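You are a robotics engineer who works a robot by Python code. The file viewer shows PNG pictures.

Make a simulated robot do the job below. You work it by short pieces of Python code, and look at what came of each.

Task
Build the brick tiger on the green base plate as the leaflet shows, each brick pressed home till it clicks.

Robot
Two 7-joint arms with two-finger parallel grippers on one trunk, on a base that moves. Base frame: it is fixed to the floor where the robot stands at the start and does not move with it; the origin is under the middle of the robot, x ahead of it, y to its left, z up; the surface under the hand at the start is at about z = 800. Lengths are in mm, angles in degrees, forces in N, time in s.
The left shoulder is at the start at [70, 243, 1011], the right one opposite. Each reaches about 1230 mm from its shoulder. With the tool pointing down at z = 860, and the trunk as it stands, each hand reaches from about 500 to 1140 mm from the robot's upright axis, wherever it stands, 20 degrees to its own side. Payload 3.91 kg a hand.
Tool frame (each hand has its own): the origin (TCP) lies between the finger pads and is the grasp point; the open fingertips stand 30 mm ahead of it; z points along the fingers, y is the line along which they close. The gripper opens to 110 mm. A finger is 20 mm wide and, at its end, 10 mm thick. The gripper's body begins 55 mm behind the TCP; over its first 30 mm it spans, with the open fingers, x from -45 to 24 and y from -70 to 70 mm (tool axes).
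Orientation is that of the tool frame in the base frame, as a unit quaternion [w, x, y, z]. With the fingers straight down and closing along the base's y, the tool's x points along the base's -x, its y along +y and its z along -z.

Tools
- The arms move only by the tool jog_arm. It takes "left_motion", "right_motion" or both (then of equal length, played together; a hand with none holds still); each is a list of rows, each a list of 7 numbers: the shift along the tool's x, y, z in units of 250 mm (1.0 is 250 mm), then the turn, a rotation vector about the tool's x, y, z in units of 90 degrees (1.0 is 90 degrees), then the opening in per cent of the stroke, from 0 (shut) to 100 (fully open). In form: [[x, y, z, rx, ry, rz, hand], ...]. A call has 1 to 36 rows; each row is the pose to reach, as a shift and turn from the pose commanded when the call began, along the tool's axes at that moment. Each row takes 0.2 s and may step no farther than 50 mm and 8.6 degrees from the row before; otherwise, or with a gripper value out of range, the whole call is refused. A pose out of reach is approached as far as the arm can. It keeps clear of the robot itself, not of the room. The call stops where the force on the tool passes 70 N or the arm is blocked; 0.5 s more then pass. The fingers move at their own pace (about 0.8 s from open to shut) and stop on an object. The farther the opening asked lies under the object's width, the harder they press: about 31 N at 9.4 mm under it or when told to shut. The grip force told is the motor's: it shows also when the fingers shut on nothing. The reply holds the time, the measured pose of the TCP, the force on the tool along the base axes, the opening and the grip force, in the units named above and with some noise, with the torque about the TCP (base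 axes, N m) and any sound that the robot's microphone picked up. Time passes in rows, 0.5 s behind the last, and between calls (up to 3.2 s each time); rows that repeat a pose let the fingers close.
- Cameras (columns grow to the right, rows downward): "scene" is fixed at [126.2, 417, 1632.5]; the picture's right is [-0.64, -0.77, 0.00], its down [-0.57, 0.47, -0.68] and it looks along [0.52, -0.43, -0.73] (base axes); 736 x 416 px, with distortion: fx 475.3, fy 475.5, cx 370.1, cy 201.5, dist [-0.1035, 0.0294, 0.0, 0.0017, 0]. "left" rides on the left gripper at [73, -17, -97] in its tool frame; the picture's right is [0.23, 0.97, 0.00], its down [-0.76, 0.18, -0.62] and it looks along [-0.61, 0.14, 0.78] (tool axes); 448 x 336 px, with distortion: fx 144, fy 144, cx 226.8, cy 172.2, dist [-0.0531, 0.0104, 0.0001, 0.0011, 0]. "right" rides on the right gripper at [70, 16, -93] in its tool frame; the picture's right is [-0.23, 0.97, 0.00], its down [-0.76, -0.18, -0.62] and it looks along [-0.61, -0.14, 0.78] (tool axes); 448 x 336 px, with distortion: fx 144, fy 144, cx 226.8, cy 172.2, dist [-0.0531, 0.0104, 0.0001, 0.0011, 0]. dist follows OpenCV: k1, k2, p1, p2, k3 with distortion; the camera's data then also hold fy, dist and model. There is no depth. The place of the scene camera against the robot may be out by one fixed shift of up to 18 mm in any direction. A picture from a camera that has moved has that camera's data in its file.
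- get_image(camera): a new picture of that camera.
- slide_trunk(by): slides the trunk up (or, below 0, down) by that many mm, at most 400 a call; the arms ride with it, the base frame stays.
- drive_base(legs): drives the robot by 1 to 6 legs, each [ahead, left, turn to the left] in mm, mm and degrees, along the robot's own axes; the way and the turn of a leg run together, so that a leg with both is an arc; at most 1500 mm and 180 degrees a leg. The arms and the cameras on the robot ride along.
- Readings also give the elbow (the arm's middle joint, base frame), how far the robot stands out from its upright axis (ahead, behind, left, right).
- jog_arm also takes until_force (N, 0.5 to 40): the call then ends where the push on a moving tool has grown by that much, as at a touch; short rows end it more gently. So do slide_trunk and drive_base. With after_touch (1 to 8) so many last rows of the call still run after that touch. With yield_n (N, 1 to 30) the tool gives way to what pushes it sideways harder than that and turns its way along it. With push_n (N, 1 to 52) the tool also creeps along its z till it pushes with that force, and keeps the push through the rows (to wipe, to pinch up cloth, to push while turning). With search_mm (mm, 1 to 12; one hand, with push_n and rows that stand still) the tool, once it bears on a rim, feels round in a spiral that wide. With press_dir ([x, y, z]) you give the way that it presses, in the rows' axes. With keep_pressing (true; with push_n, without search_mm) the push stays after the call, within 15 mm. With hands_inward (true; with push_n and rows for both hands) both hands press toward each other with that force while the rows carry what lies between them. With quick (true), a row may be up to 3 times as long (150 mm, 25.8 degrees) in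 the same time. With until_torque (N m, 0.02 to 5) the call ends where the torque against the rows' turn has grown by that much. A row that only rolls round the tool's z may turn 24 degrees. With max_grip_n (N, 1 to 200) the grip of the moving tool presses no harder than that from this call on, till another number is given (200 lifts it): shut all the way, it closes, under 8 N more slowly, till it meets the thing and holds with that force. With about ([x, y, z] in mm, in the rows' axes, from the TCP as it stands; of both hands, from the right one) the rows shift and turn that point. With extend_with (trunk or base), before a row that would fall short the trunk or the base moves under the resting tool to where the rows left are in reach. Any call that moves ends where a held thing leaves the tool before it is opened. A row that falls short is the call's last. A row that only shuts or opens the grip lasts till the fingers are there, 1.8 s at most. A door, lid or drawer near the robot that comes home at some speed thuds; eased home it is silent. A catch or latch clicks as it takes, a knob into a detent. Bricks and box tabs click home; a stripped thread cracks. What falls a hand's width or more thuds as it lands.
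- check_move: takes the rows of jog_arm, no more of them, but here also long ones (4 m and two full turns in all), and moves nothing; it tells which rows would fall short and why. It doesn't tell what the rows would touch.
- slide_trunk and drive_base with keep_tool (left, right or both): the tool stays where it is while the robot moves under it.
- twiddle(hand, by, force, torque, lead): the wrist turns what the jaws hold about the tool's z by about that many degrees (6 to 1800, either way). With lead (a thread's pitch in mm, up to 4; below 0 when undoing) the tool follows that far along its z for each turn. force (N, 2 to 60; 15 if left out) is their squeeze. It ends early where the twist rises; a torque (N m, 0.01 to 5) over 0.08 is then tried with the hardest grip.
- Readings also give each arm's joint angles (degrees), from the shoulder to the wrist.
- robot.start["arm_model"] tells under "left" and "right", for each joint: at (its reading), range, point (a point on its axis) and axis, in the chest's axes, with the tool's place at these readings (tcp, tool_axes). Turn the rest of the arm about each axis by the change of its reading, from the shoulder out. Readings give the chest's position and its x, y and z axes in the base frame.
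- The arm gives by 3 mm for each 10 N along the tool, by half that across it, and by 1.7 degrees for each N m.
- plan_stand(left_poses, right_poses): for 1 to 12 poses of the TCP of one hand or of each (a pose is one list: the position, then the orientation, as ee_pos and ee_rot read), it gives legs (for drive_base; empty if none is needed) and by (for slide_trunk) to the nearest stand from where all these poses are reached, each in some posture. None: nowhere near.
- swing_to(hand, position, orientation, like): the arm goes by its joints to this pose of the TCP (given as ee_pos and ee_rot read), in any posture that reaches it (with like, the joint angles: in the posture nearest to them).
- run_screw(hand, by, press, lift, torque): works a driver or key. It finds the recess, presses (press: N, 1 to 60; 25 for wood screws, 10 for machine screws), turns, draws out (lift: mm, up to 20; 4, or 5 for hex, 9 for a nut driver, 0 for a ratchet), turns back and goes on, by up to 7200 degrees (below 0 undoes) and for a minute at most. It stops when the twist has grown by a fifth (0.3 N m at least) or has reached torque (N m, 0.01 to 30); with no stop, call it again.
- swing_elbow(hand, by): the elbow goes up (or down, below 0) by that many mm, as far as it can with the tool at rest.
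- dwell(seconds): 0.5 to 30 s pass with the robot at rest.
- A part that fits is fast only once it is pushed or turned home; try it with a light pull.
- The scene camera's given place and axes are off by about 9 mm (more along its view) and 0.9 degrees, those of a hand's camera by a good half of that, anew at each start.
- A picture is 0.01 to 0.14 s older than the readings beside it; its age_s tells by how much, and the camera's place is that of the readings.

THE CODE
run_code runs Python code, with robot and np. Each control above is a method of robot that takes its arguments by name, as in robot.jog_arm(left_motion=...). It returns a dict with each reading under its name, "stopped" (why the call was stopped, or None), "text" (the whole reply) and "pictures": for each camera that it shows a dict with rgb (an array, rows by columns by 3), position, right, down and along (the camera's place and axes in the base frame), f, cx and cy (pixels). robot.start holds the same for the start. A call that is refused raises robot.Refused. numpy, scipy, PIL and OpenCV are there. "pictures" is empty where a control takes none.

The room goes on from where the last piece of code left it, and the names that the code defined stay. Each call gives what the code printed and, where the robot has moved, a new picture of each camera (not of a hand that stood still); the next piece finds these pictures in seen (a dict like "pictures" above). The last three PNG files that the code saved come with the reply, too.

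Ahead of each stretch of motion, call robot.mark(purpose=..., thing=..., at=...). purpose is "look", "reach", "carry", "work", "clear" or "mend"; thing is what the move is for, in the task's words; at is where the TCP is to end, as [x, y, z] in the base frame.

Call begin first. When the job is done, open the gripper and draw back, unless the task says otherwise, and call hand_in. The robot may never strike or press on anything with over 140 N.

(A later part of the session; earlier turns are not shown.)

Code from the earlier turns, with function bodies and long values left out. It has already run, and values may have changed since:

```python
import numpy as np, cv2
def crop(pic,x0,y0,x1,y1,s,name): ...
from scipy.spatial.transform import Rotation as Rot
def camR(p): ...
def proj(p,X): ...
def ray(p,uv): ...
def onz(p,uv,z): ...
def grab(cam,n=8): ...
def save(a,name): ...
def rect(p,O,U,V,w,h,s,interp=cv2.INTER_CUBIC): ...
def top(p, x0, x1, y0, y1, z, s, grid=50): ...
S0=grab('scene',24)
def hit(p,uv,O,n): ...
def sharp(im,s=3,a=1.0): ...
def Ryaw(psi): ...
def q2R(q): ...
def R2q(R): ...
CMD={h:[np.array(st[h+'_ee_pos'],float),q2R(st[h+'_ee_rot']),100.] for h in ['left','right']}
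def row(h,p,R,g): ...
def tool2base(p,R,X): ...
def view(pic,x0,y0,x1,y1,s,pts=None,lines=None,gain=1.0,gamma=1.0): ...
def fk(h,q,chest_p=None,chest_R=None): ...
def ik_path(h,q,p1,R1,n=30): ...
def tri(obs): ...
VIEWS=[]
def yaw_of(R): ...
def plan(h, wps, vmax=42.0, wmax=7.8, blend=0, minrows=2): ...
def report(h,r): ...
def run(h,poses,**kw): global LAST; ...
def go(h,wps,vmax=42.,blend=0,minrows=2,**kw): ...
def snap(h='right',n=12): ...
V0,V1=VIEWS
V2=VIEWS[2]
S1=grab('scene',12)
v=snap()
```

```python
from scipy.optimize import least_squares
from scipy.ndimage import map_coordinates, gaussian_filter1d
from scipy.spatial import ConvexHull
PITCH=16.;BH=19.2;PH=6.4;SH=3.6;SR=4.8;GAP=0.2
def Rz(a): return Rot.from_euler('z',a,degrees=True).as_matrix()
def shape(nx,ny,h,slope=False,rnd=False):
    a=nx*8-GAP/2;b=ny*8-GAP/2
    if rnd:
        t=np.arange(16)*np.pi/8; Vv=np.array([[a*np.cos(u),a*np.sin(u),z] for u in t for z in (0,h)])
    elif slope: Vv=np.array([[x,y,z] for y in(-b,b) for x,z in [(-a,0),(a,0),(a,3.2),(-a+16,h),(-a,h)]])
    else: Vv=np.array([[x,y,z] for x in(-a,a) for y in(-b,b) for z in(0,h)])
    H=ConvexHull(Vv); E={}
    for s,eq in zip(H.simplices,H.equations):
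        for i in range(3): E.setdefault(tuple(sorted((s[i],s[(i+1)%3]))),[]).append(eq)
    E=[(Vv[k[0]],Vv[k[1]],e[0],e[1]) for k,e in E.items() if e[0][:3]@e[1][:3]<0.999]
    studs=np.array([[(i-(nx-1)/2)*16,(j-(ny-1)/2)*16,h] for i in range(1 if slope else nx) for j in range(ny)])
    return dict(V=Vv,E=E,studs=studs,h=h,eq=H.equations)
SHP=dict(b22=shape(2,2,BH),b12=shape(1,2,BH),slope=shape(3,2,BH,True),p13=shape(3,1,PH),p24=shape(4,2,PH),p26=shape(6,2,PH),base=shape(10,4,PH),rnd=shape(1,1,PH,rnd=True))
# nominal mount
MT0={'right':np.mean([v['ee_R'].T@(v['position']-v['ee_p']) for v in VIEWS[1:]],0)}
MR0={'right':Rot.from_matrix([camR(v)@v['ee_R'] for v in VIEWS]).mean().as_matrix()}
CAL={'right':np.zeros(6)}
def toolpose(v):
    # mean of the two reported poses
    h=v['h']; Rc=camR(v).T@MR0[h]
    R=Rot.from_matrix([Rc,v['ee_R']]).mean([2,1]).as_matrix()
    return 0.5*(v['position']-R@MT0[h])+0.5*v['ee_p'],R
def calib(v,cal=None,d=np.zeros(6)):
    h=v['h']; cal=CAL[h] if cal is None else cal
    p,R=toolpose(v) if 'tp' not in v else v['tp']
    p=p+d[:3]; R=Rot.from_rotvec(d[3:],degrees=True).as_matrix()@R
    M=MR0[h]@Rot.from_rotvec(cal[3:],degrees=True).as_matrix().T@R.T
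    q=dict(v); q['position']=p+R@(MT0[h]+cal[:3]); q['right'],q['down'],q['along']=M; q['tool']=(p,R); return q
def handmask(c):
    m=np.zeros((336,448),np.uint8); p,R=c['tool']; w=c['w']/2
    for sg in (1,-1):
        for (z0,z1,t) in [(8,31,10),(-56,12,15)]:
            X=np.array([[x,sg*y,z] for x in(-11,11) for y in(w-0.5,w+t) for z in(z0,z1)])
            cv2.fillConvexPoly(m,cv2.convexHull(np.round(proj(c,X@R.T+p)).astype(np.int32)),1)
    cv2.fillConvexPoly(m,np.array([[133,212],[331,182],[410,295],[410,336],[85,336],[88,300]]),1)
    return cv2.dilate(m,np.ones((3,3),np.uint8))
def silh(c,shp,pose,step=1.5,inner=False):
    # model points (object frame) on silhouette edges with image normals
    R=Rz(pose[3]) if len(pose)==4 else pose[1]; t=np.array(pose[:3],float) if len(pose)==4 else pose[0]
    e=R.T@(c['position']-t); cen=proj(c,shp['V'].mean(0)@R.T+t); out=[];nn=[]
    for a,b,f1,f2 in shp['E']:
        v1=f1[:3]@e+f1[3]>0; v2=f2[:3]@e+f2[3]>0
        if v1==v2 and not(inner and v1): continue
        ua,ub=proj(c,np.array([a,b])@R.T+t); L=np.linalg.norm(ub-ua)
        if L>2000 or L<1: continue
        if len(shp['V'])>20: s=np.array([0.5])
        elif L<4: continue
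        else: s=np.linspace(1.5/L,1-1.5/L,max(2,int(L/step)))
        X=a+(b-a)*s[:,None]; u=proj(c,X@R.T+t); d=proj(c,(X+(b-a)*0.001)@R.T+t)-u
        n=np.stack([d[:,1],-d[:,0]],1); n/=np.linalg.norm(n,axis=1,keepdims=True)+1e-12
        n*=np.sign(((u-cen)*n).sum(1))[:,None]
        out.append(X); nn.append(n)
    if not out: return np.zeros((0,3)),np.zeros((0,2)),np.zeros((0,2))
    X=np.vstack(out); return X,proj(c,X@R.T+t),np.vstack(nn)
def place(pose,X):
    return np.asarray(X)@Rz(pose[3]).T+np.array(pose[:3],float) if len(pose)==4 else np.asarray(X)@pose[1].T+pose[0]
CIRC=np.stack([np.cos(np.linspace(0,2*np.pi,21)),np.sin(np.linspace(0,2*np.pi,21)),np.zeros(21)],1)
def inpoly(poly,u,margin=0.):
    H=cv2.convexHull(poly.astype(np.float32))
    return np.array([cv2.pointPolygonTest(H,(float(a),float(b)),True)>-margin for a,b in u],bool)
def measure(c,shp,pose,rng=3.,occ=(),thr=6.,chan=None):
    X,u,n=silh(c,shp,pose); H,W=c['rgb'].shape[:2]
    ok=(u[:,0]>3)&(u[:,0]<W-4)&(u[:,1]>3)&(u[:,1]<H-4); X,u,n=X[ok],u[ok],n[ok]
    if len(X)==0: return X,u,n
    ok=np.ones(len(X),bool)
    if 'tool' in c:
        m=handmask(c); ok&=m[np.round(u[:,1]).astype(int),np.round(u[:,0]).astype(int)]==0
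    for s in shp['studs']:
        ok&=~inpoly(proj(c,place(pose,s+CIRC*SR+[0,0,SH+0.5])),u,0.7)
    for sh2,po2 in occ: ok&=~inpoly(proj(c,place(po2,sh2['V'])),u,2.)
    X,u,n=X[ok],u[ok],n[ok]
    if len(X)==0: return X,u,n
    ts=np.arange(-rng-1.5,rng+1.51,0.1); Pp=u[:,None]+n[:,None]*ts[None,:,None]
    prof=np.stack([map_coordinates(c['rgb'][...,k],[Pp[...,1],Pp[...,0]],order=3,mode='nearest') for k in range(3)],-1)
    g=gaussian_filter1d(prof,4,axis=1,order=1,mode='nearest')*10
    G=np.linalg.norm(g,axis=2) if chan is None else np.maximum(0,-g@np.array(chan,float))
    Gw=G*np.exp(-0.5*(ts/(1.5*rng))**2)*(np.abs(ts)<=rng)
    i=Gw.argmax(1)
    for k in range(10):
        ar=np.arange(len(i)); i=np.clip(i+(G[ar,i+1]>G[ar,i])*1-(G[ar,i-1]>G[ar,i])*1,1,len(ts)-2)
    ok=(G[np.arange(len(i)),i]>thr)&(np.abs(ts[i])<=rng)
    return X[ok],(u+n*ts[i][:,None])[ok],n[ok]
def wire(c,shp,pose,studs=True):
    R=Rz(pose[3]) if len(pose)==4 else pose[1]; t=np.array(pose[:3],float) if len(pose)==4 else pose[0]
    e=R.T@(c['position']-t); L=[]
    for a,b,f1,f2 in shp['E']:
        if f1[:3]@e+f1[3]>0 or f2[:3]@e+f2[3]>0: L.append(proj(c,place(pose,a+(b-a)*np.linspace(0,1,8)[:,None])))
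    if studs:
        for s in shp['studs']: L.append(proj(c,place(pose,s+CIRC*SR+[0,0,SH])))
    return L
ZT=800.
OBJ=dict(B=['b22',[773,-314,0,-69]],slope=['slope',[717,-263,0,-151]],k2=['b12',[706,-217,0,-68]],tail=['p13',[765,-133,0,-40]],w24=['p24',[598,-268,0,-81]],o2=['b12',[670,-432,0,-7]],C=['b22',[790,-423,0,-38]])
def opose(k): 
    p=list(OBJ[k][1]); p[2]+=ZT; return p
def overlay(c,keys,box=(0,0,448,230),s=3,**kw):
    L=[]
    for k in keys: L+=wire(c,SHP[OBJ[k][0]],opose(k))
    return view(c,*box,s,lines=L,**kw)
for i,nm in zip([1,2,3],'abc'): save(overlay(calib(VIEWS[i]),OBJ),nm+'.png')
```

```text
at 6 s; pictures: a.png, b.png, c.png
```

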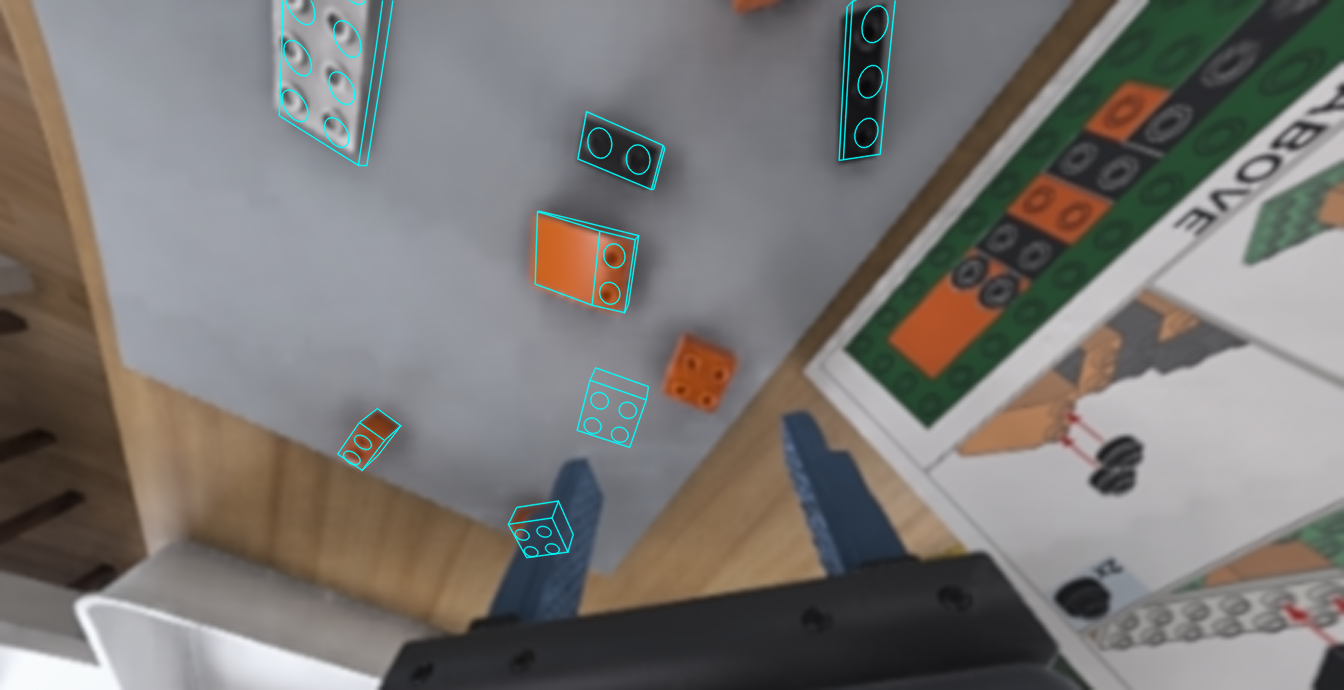

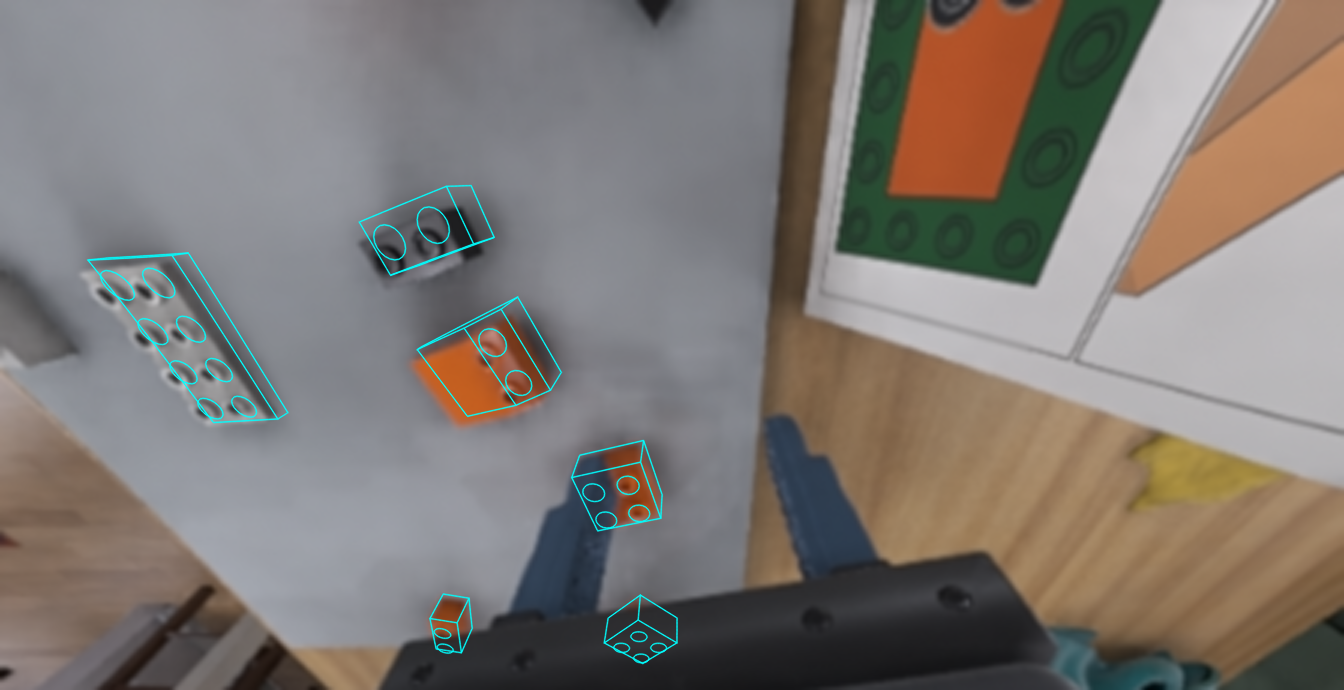

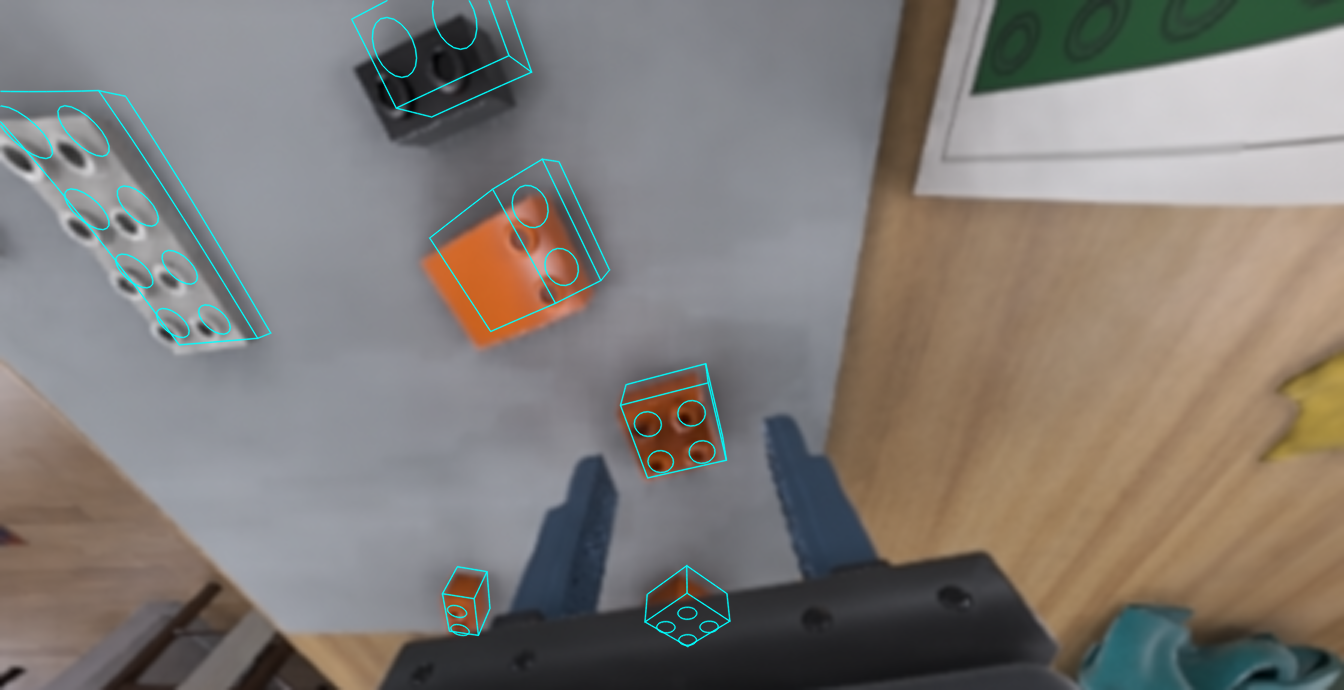

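```python
f3=lambda p:(np.array(p)+0.5)/3-0.5
f6=lambda p:(np.array(p)+0.5)/6-0.5+[215,0]
PT={'k2a':{0:f6((298,15)),1:f3((598,146)),2:f3((387,262)),3:f3((391,95))},
'k2b':{0:f6((318,82)),1:f3((634,161)),2:f3((429,244)),3:f3((446,69))},
'sa':{0:f6((213,190)),1:f3((611,258)),2:f3((486,357)),3:f3((521,237))},
'sb':{0:f6((170,236)),1:f3((606,295)),2:f3((510,394)),3:f3((550,292))},
'w1':{1:f3((334,120)),2:f3((236,406)),3:f3((205,328))},'w2':{1:f3((290,95)),2:f3((203,411)),3:f3((165,333))},
'w3':{1:f3((335,74)),2:f3((209,372)),3:f3((168,278))},'w4':{1:f3((290,47)),2:f3((174,377)),3:f3((125,284))},
'w5':{1:f3((339,23)),2:f3((179,333)),3:f3((124,222))},
'lc':{0:f6((303,577)),1:f3((806,371)),2:f3((806,314)),3:f3((916,194))},
'm1':{0:np.array([120+380/6-.4,115+57/6-.4]),1:f3((610,575))},'m2':{1:f3((122,364)),2:f3((290,648)),3:f3((284,633))},
'g1':{1:f3((930,428)),2:f3((1036,286))},'g2':{0:f6((373,573)),1:f3((846,351)),2:f3((836,250)),3:f3((972,95))},
'o1':{0:f6((470,648)),1:f3((935,378)),2:f3((997,199))},'o2':{0:f6((433,588)),1:f3((889,340)),2:f3((888,194))}}
for v in VIEWS: v['tp']=toolpose(v)
ks=list(PT); X0=np.array([tri([(VIEWS[i],uv) for i,uv in PT[k].items()])[0] for k in ks])
g6=lambda p:(np.array(p)+0.5)/6-0.5+[120,115]
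TIPS=[(0,1,1,g6((966,116))),(0,-1,1,g6((968,207))),(0,1,-1,g6((351,248))),(0,-1,-1,g6((389,326))),
      (1,1,1,f3((782,415))),(1,1,-1,f3((588,458))),(1,-1,-1,f3((604,497))),(3,1,1,f3((765,418))),(3,1,-1,f3((602,455))),(3,-1,-1,f3((618,495)))]
def res(x,wt):
    cs=[calib(v,x[:6],x[7+6*i:13+6*i]) for i,v in enumerate(VIEWS)]
    X=x[31:].reshape(-1,3); r=[x[:3]/4,x[3:6]/0.5,(x[7:31].reshape(-1,6)/[.4,.4,.4,.08,.08,.08]).ravel(),[(x[6]-9)/1]]
    for k,P_ in zip(ks,X):
        for i,uv in PT[k].items(): r.append((proj(cs[i],P_)-uv)/0.4)
    for i,sx,sy,uv in TIPS:
        p,R=cs[i]['tool']; r.append(wt*(proj(cs[i],p+R@[sx*x[6],sy*VIEWS[i]['w']/2,30])-uv)/0.5)
    return np.concatenate(r)
for wt in [0,1]:
    s=least_squares(res,np.r_[np.zeros(6),9,np.zeros(24),X0.ravel()],args=(wt,),loss='soft_l1')
    print(s.x[:7],s.cost,np.sqrt(np.diag(np.linalg.inv(s.jac.T@s.jac)))[:7]); print(s.x[7:31].reshape(-1,6))
for k,P_ in zip(ks,s.x[31:].reshape(-1,3)): print(k,P_)
print(s.fun[-20:].reshape(-1,2)*.5)
CAL['right']=s.x[:6].copy()
```

```text
[10.97 -1.66  0.06 -0.29 -0.31  0.49  9.  ] 24.60180659538033 [2.5  2.08 4.   0.41 0.4  0.53 1.  ]
[[ 0.08  0.21 -0.02  0.04 -0.01 -0.1 ]
 [-0.42 -0.66  0.26 -0.03  0.05  0.03]
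 [ 0.21 -0.19 -0.   -0.01  0.02  0.02]
 [ 0.02  0.59 -0.23  0.   -0.05  0.01]]
[  8.87   0.41 -10.39   0.08  -0.23   0.53   8.98] 30.852925087579102 [0.75 0.82 0.64 0.21 0.2  0.28 0.23]
[[ 0.08  0.06 -0.08  0.   -0.01 -0.08]
 [-0.38 -1.19  0.26 -0.03  0.04  0.03]
 [ 0.24 -0.05 -0.04 -0.01  0.01  0.02]
 [-0.    0.97 -0.1   0.01 -0.04  0.01]]
k2a [ 690.17 -218.26  827.35]
k2b [ 704.36 -212.19  825.19]
sa [ 719.78 -246.98  829.06]
sb [ 727.08 -261.14  828.8 ]
w1 [ 597.38 -284.38  815.95]
w2 [ 581.35 -287.69  816.49]
w3 [ 593.8  -268.96  815.97]
w4 [ 578.97 -271.92  817.4 ]
w5 [ 591.35 -253.18  816.72]
lc [ 840.52 -224.93  802.54]
m1 [ 857.36 -445.22  800.3 ]
m2 [ 520.86 -491.03  806.07]
g1 [ 872.42 -196.4   875.8 ]
g2 [ 843.24 -201.12  810.28]
o1 [ 862.85 -180.75  860.2 ]
o2 [ 848.8 -182.7  826.8]
[[ 0.37 -0.12]
 [ 0.24  0.23]
 [-0.25  0.22]
 [ 0.13 -0.15]
 [-0.28  0.2 ]
 [-0.3  -0.1 ]
 [ 0.1   0.06]
 [-0.73  0.5 ]
 [ 0.44 -0.3 ]
 [ 0.52 -0.31]]
at 6 s; pictures: none, as the robot has not moved
```

```python
ZT=805.5
OBJ=dict(B=['b22',[770,-313,0,-69]],B0=['b22',[793,-263,0,-70]],slope=['slope',[709.5,-261.5,0,-152]],k2=['b12',[697.5,-215,0,-67]],tail=['p13',[760,-126,0,-40]],w24=['p24',[585,-262,0,-80]],o2=['b12',[662,-432,0,-7]],C=['b22',[786,-424,0,-38]])
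USE={0:['B0','slope','k2','tail','o2','C'],1:['B0','slope','k2','tail','o2','w24'],2:['B','slope','w24','o2'],3:['B','slope','k2','w24','o2']}
DV={}
def cv(i): return calib(VIEWS[i],None,DV.get(i,np.zeros(6)))
BIAS=0.
def bundle(rngs=(4,2.5,1.5,1.5),h='right',intr=False,sig=(.5,.5,.5,.1,.1,.1)):
    global ZT,BIAS
    vi=[i for i in sorted(USE) if VIEWS[i]['h']==h]; ok=sorted({k for i in vi for k in USE[i]})
    for rng in rngs:
        M=[(i,k)+measure(cv(i),SHP[OBJ[k][0]],opose(k),rng,occ=VIEWS[i].get('occ',())) for i in vi for k in USE[i]]
        M=[m for m in M if len(m[2])]
        def unpack(x): return x[:6],x[6],x[7],x[8],x[9:12],dict(zip(vi,x[12:12+6*len(vi)].reshape(-1,6))),dict(zip(ok,x[12+6*len(vi):].reshape(-1,3)))
        def res(x):
            cal,zt,bias,a,K,dv,ob=unpack(x)
            cs={i:calib(VIEWS[i],cal,dv[i]) for i in vi}
            for c in cs.values(): c['f']+=K[0];c['fy']+=K[0];c['cx']+=K[1];c['cy']+=K[2]
            r=[cal[:3]/10,cal[3:]/0.6,[(a-9)/1,bias/0.5],K/(2 if intr else 0.001)]+[dv[i]/sig for i in vi]
            for i,sx,sy,uv in TIPS:
                if i in cs:
                    p,R=cs[i]['tool']; r.append((proj(cs[i],p+R@[sx*a,sy*VIEWS[i]['w']/2,30])-uv)/0.5)
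            for i,k,X,u,n in M:
                e=((proj(cs[i],place([ob[k][0],ob[k][1],zt+OBJ[k][1][2],ob[k][2]],X))-u)*n).sum(1)+bias
                r.append(e/np.sqrt(np.sqrt(1+(e/0.3)**2))/0.4)
            return np.concatenate(r)
        x0=np.r_[CAL[h],ZT,BIAS,9,0,0,0,np.ravel([DV.get(i,np.zeros(6)) for i in vi]),np.ravel([np.array(OBJ[k][1])[[0,1,3]] for k in ok])]
        s=least_squares(res,x0,method='lm',max_nfev=30*len(x0)); cal,zt,bias,a,K,dv,ob=unpack(s.x)
        if intr: break
        CAL[h]=cal; ZT=zt; BIAS=bias; DV.update(dv)
        for k in ok: OBJ[k][1]=[ob[k][0],ob[k][1],OBJ[k][1][2],ob[k][2]]
    sd=np.sqrt(np.diag(np.linalg.inv(s.jac.T@s.jac)))
    print('cal',s.x[:12],'\n sd',sd[:12],'cost',s.cost,len(s.fun))
    if not intr:
        for i in vi: print(i,dv[i],{k:round(float(np.sqrt(np.mean((((proj(cv(i),place(opose(k),X))-u)*n).sum(1)+BIAS)**2))),2) for j,k,X,u,n in M if j==i})
        print({k:np.array(OBJ[k][1]) for k in ok})
bundle(); bundle((1.5,),intr=True)
for i,nm in zip([0,1,3],'abc'): save(overlay(cv(i),USE[i],(0,0,340,200),4),nm+'.png')
```

```text
cal [ 10.25  -0.84 -10.6   -0.3   -0.59   0.26 807.59  -0.38   9.09   0.     0.     0.  ] 
 sd [0.44 0.5  0.52 0.11 0.1  0.22 0.69 0.03 0.2  0.   0.   0.  ] cost 306.6579522142499 1240
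0 [-0.48 -0.28 -0.41 -0.03  0.04  0.07] {'B0': 0.33, 'slope': 0.39, 'k2': 0.18, 'tail': 0.15, 'o2': 0.25, 'C': 0.27}
1 [-0.4  -0.66 -0.3  -0.06 -0.15  0.1 ] {'B0': 0.48, 'slope': 0.49, 'k2': 0.3, 'tail': 0.15, 'o2': 0.46, 'w24': 0.9}
2 [ 0.17 -0.16 -0.61 -0.09 -0.25 -0.13] {'B': 0.37, 'slope': 0.66, 'w24': 0.28, 'o2': 0.35}
3 [ 0.71  1.09  1.32  0.2   0.31 -0.03] {'B': 0.38, 'slope': 0.65, 'k2': 0.2, 'w24': 0.67, 'o2': 0.29}
{'B': array([ 768.36, -309.19,    0.  ,  -67.25]), 'B0': array([ 790.97, -262.77,    0.  ,  -70.89]), 'C': array([ 784.91, -424.13,    0.  ,  -35.02]), 'k2': array([ 698.24, -214.82,    0.  ,  -68.31]), 'o2': array([ 662.04, -431.2 ,    0.  ,   -6.03]), 'slope': array([ 709.18, -261.4 ,    0.  , -152.54]), 'tail': array([ 759.34, -130.78,    0.  ,  -38.08]), 'w24': array([ 589.22, -262.45,    0.  ,  -79.53])}
cal [ 10.36  -0.48 -11.86  -0.31  -0.75   0.21 807.47  -0.39   9.07   0.97   0.46   0.98] 
 sd [0.51 0.59 0.79 0.12 0.15 0.22 0.73 0.03 0.2  0.47 0.4  0.54] cost 298.22600549206504 1235
at 6 s; pictures: a.png, b.png, c.png
```

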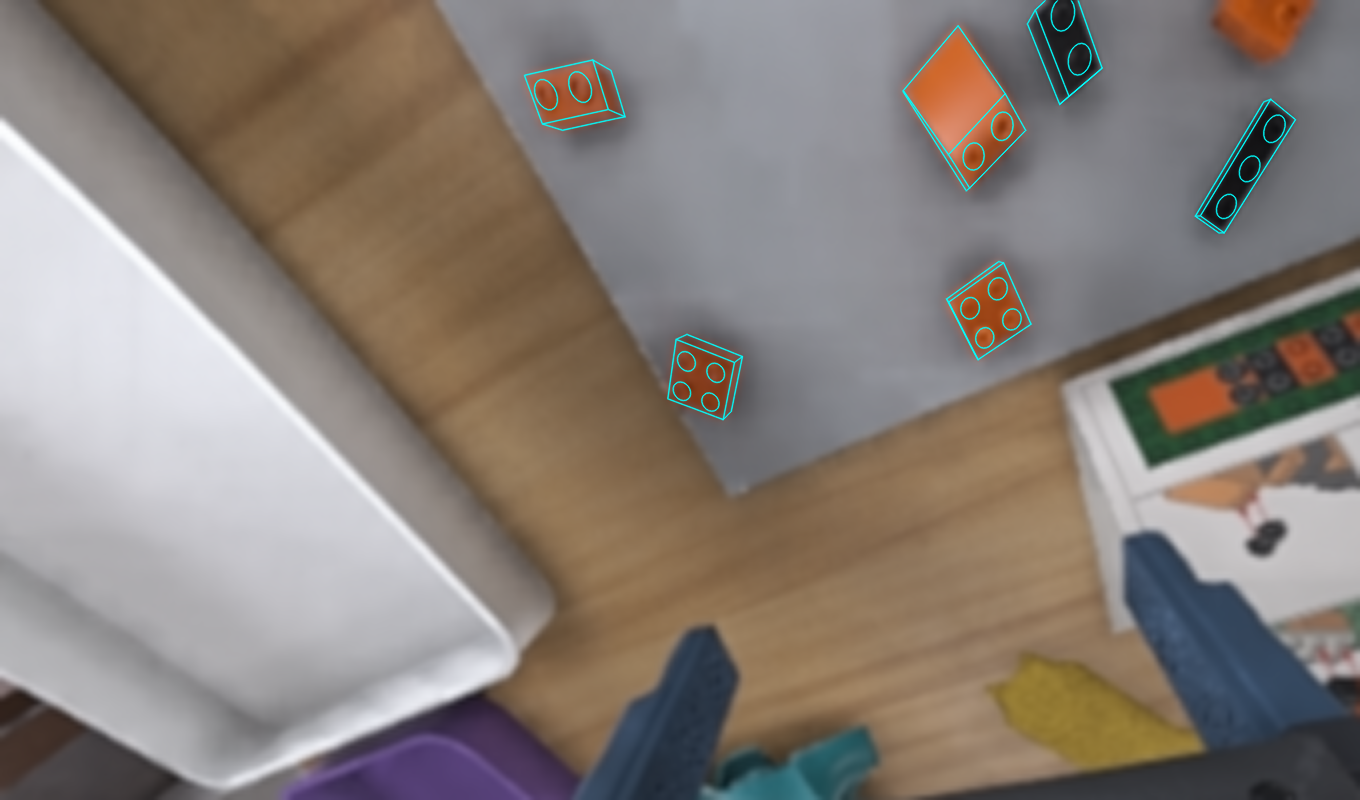

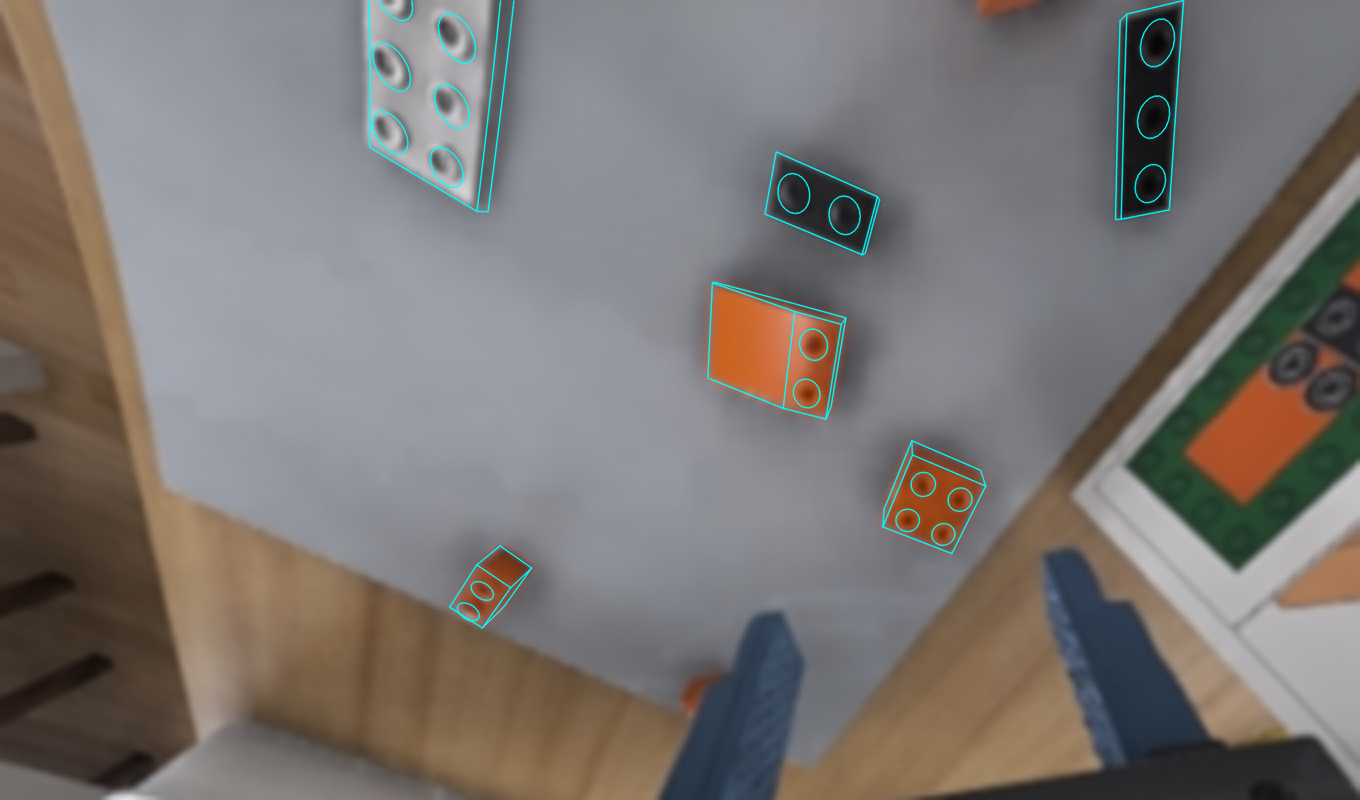

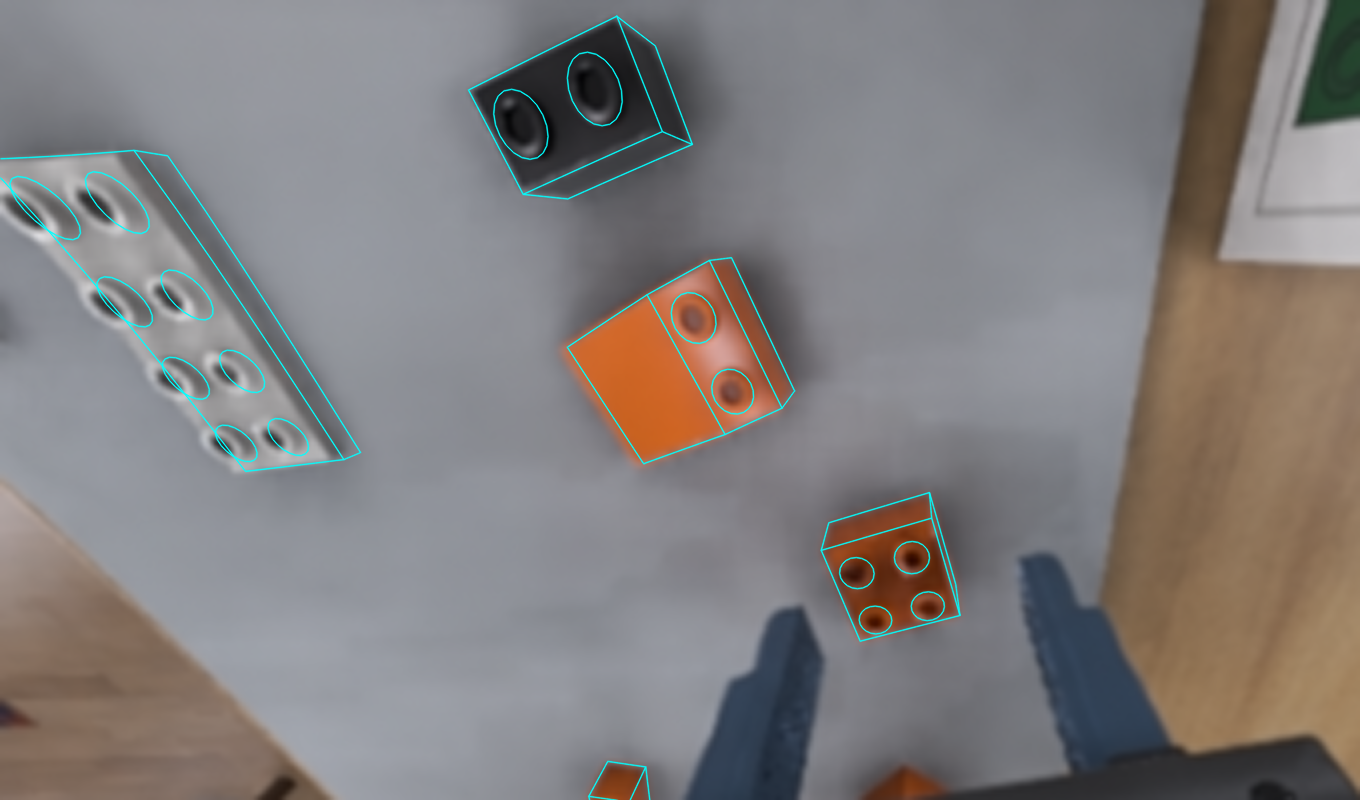

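```python
for i in USE: USE[i]=[k for k in USE[i] if k!='w24']
COL=dict(B=0,B0=0,A=0,C=0,slope=0,o1=0,o2=0,k1=1,k2=1,k22=1,tail=1,r1=1,r2=1,base=2,w26=3,w24=3)
BIAS=np.zeros(4)
def bundle(rngs=(2.5,1.5),h='right',sig=(.5,.5,.5,.1,.1,.1)):
    global ZT,BIAS
    vi=[i for i in sorted(USE) if VIEWS[i]['h']==h]; ok=sorted({k for i in vi for k in USE[i]})
    for rng in rngs:
        M=[(i,k)+measure(cv(i),SHP[OBJ[k][0]],opose(k),rng,occ=VIEWS[i].get('occ',())) for i in vi for k in USE[i]]
        M=[m for m in M if len(m[2])]
        def unpack(x): return x[:6],x[6],x[7],x[8:12],dict(zip(vi,x[12:12+6*len(vi)].reshape(-1,6))),dict(zip(ok,x[12+6*len(vi):].reshape(-1,3)))
        def res(x):
            cal,zt,a,bias,dv,ob=unpack(x)
            cs={i:calib(VIEWS[i],cal,dv[i]) for i in vi}
            r=[cal[:3]/10,cal[3:]/0.6,[(a-9)/1],bias/0.5]+[dv[i]/sig for i in vi]
            for i,sx,sy,uv in TIPS:
                if i in cs:
                    p,R=cs[i]['tool']; r.append((proj(cs[i],p+R@[sx*a,sy*VIEWS[i]['w']/2,30])-uv)/0.5)
            if h=='right':
              for k in PT:
                A=np.zeros((3,3));b=np.zeros(3);T=[]
                for i in PT[k]:
                    c=cs[i]; d=PTD[k,i]@np.array([c['right'],c['down'],c['along']]); Mx=np.eye(3)-np.outer(d,d); A+=Mx;b+=Mx@c['position'];T.append((Mx,c['position']))
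                X=np.linalg.solve(A,b)
                for Mx,o in T: r.append(Mx@(X-o)/np.linalg.norm(X-o)*170/0.5)
            for i,k,X,u,n in M:
                e=((proj(cs[i],place([ob[k][0],ob[k][1],zt+OBJ[k][1][2],ob[k][2]],X))-u)*n).sum(1)+bias[COL[k]]
                r.append(e/np.sqrt(np.sqrt(1+(e/0.3)**2))/0.4)
            return np.concatenate(r)
        x0=np.r_[CAL[h],ZT,9,BIAS,np.ravel([DV.get(i,np.zeros(6)) for i in vi]),np.ravel([np.array(OBJ[k][1])[[0,1,3]] for k in ok])]
        s=least_squares(res,x0,max_nfev=8,x_scale='jac'); cal,zt,a,bias,dv,ob=unpack(s.x)
        CAL[h]=cal; ZT=zt; BIAS=bias; DV.update(dv)
        for k in ok: OBJ[k][1]=[ob[k][0],ob[k][1],OBJ[k][1][2],ob[k][2]]
    sd=np.sqrt(np.diag(np.linalg.inv(s.jac.T@s.jac)))
    print('cal',s.x[:12],'\n sd',sd[:12],'cost',s.cost,len(s.fun))
    for i in vi: print(i,dv[i],{k:round(float(np.sqrt(np.mean((((proj(cv(i),place(opose(k),X))-u)*n).sum(1)+BIAS[COL[k]])**2))),2) for j,k,X,u,n in M if j==i})
    print({k:np.array(OBJ[k][1]) for k in ok})
PTD={(k,i):camR(VIEWS[i])@ray(VIEWS[i],uv)[0] for k in PT for i,uv in PT[k].items()}
bundle()
save(overlay(cv(3),USE[3],(100,0,300,180),6),'a.png')
print(cv(3)['tool'][0])
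```

```text
cal [ 10.36  -1.26 -10.69  -0.4   -0.6    0.16 806.57   9.11  -0.26  -0.47   0.     0.  ] 
 sd [0.47 0.59 0.52 0.14 0.11 0.23 0.73 0.2  0.04 0.04 0.5  0.5 ] cost 237.02496802165012 1166
0 [-0.39 -0.5  -0.49 -0.12  0.01  0.  ] {'B0': 0.37, 'slope': 0.32, 'k2': 0.22, 'tail': 0.09, 'o2': 0.3, 'C': 0.29}
1 [-0.26 -0.91 -0.18 -0.08  0.02  0.03] {'B0': 0.55, 'slope': 0.54, 'k2': 0.23, 'tail': 0.13, 'o2': 0.42}
2 [ 0.21  0.24  0.14  0.05 -0.03 -0.02] {'B': 0.29, 'slope': 0.79, 'o2': 0.26}
3 [ 0.43  1.16  0.52  0.03 -0.12  0.  ] {'B': 0.56, 'slope': 0.63, 'k2': 0.17, 'o2': 0.15}
{'B': array([ 768.43, -309.5 ,    0.  ,  -67.68]), 'B0': array([ 791.04, -263.21,    0.  ,  -70.89]), 'C': array([ 785.26, -424.79,    0.  ,  -35.25]), 'k2': array([ 698.36, -215.04,    0.  ,  -68.09]), 'o2': array([ 662.07, -431.79,    0.  ,   -6.59]), 'slope': array([ 708.88, -261.69,    0.  , -152.46]), 'tail': array([ 759.41, -130.65,    0.  ,  -38.08])}
[ 774.81 -309.06  870.89]
at 6 s; pictures: a.png
```

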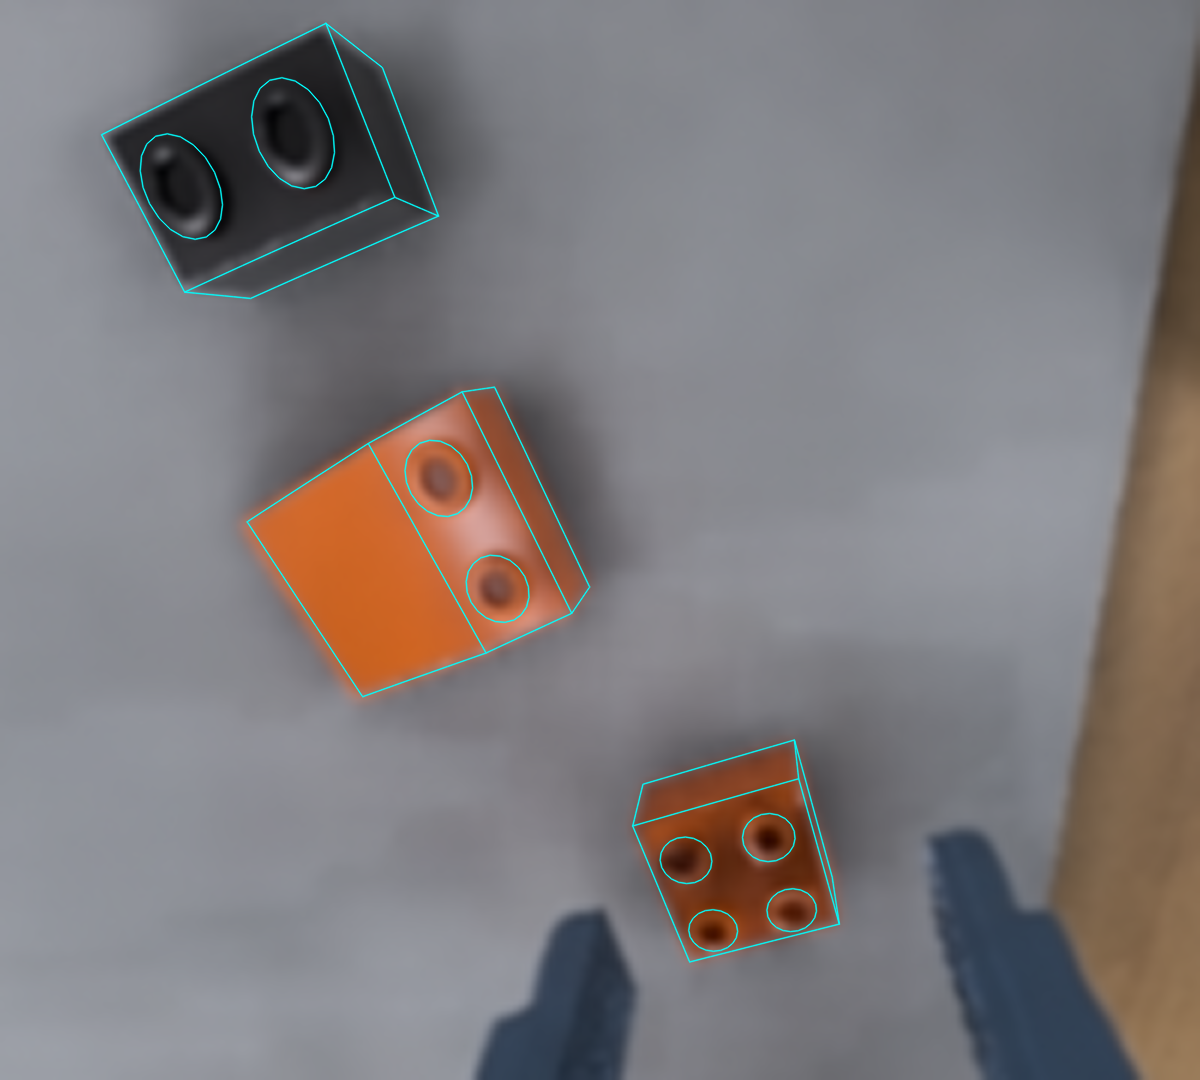

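```python
CMD['right'][0]=CMD['right'][0]+np.array([-1,-0.6,2.7])
def fit(c,k,pose=None,free=(0,1,3),rngs=(4,2.5,1.5),occ=(),chan=None,thr=6.,shp=None,quiet=False):
    shp=SHP[OBJ[k][0]] if shp is None else shp; pose=np.array(opose(k) if pose is None else pose,float); free=list(free); pr=pose.copy()
    for rng in rngs:
        X,u,n=measure(c,shp,pose,rng,occ,thr,chan)
        def res(x):
            q=pose.copy(); q[free]=x
            return np.r_[((proj(c,place(q,X))-u)*n).sum(1)+BIAS[COL[k]],(x-pr[free])*0.02]
        s=least_squares(res,pose[free],loss='soft_l1',f_scale=0.3); pose[free]=s.x
    if not quiet: print('fit',k,pose,'n',len(X),'rms %.2f'%np.sqrt(np.mean(s.fun**2)))
    return pose
def intool(c,pose):
    p,R=c['tool']; return np.r_[R.T@(np.array(pose[:3])-p),(pose[3]-yaw_of(R)+180)%360-180]
def look(h='right',n=12):
    v=snap(h,n); v['tp']=toolpose(v); return cv(len(VIEWS)-1)
r=go('right',[([768.6,-309.5,862],-67.7,52),([768.4,-309.5,843],-67.7,50)],vmax=15,blend=6)
c=look(); pb=fit(c,'B'); d=intool(c,pb); print(d)
save(view(c,170,90,290,190,8,lines=wire(c,SHP['b22'],pb)),'a.png')
if abs(d[0])<2.5 and abs(d[1])<3:
    p,R,g=CMD['right']; r=run('right',[(p,R,18/1.1)])
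    c=look(); pb=fit(c,'B',pb); print(intool(c,pb))
    save(view(c,170,90,290,190,8,lines=wire(c,SHP['b22'],pb)),'b.png')
```

```text
t 6.9 stop None pos [767.8, -309.4, 842.3] cmd [ 768.4 -309.5  843. ] yaw -67.98 tilt [-0.19 -0.29] F [-0.5, 0.3, 0.0] T [-0.01, 0.01, 0.01] w 51.5 0.1
  > right joints allow a turn about the tool's z of: [230.0, -100.0]
view 4 cam in tool [ 69.47  15.03 -92.71] rot [ 27.53  34.48 -98.67]
fit B [ 766.17 -309.85  806.57  -68.37] n 76 rms 0.32
[ 0.38 -0.77 35.76 -0.44]
t 7.7 stop None pos [768.2, -309.5, 842.8] cmd [ 768.4 -309.5  843. ] yaw -67.98 tilt [-0.19 -0.29] F [-0.1, 0.6, 1.2] T [0.0, 0.02, 0.0] w 30.7 31.0
  > right joints allow a turn about the tool's z of: [230.0, -100.0]
view 5 cam in tool [ 69.53  15.16 -92.71] rot [ 27.5   34.52 -98.67]
fit B [ 767.44 -310.44  806.57  -68.37] n 33 rms 0.33
[-0.42 -0.17 36.26 -0.44]
at 8 s; pictures: scene, right, a.png, b.png
```

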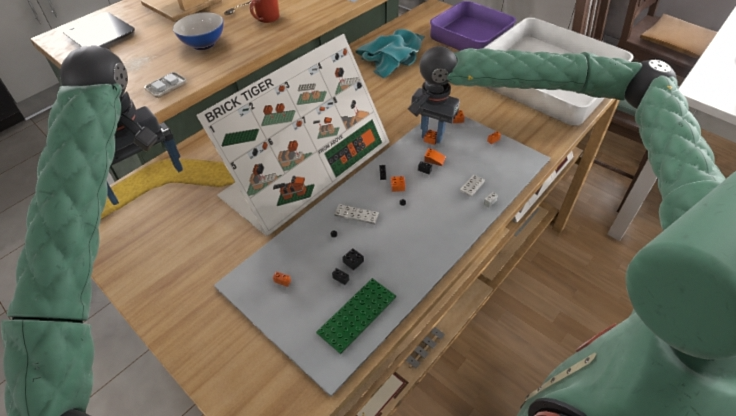

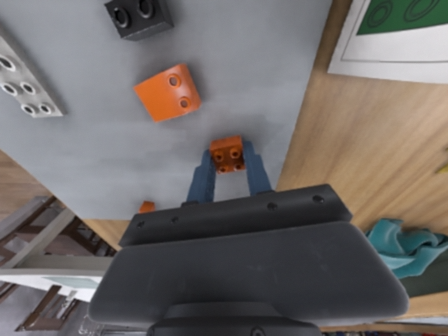

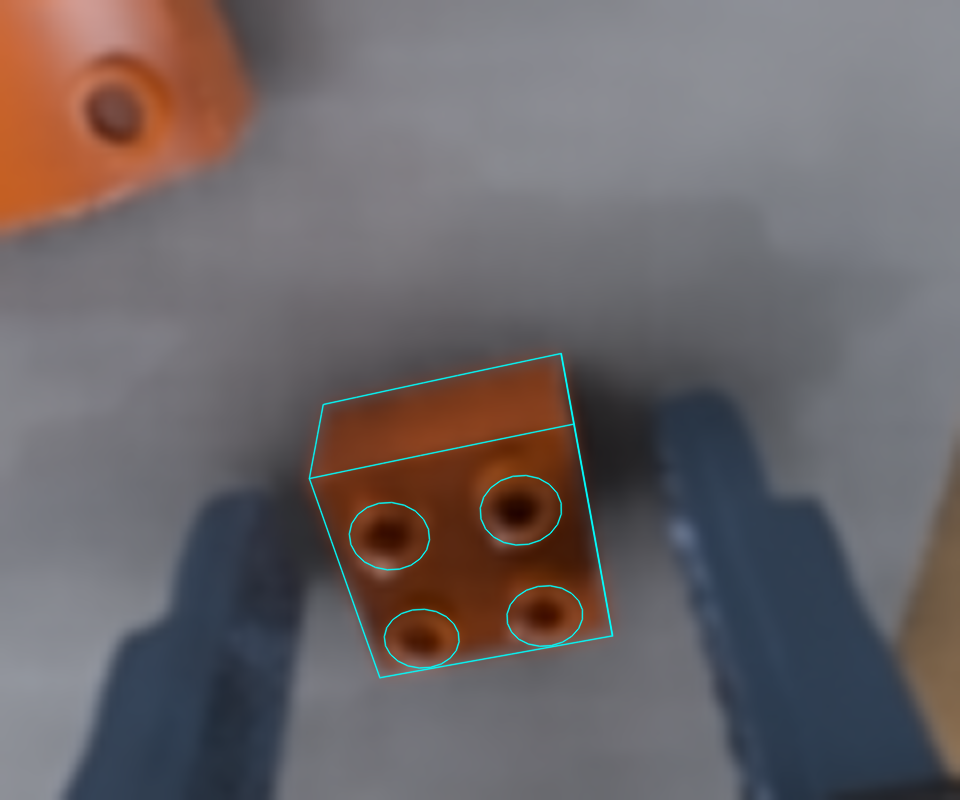

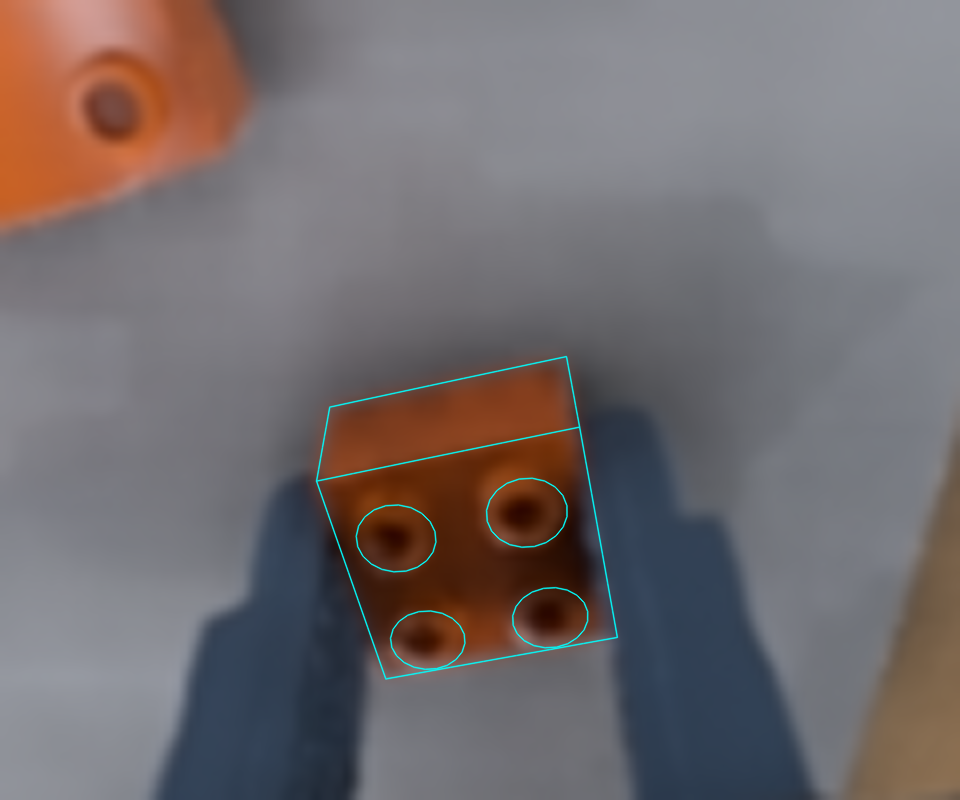

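```python
def scal(S,x):
    q=dict(S); q['position']=S['position']+x[:3]; M=camR(S)@Rot.from_rotvec(x[3:],degrees=True).as_matrix(); q['right'],q['down'],q['along']=M; return q
b4=lambda p:(np.array(p)+0.5)/4-0.5+[250,95]
cen=lambda k:place(opose(k),[0,0,SHP[OBJ[k][0]]['h']/2+1])
SP=[(cen('B0'),b4((654,183))),(cen('C'),b4((831,87))),(cen('o2'),b4((976,171))),(cen('k2'),b4((700,290))),(cen('tail'),b4((531,309))),([586,-262,811],b4((891,359))),([857,-445,806],b4((776,42))),([521,-491,806],b4((1203,253)))]
def res(x): return np.concatenate([x[:3]/12,x[3:]/0.9]+[(proj(scal(S0,x),X)-uv)/0.5 for X,uv in SP])
s=least_squares(res,np.zeros(6),loss='soft_l1'); SC=s.x; print(SC,s.fun[6:]*.5)
Sc=scal(S0,SC)
def init(k,shp,uv,yaw):
    P_=onz(Sc,b4(uv),ZT+SHP[shp]['h']/2+1); OBJ[k]=[shp,[P_[0],P_[1],0,yaw]]
    if k!='w26':
        p=fit(Sc,k,rngs=(2.5,1.5)); OBJ[k][1]=[p[0],p[1],0,p[3]]
init('base','base',(426,882),-81);init('A','b22',(592,355),-33);init('o1','b12',(128,736),-62);init('k1','b12',(362,725),-73);init('k22','b22',(413,656),-81);init('r1','rnd',(336,555),0);init('r2','rnd',(611,429),0);init('w26','p26',(428,476),-145)
print(OBJ['w26'])
save(overlay(Sc,[k for k in OBJ if k!='B'],(250,95,560,370),4),'a.png')
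```

```text
[-3.66  2.18 -9.31 -1.08  0.52  0.31] [ 0.06 -0.05 -0.02  0.    0.06 -0.19  0.26  0.07  0.24 -0.18 -0.64  0.36 -0.32 -0.07  0.11  0.11]
fit base [497.08 161.4  806.57 -81.41] n 130 rms 0.24
fit A [ 701.13 -127.11  806.57  -37.65] n 28 rms 0.28
fit o1 [654.63 230.43 806.57 -60.93] n 26 rms 0.08
fit k1 [582.29 135.75 806.57 -72.64] n 28 rms 0.19
fit k22 [599.17  89.91 806.57 -82.59] n 34 rms 0.21
fit r1 [683.62  77.25 806.57  -1.41] n 13 rms 0.07
fit r2 [653.97 -99.62 806.57   0.08] n 12 rms 0.09
['p26', [np.float64(694.8376354729014), np.float64(3.0092507998873543), 0, -145]]
at 8 s; pictures: a.png
```

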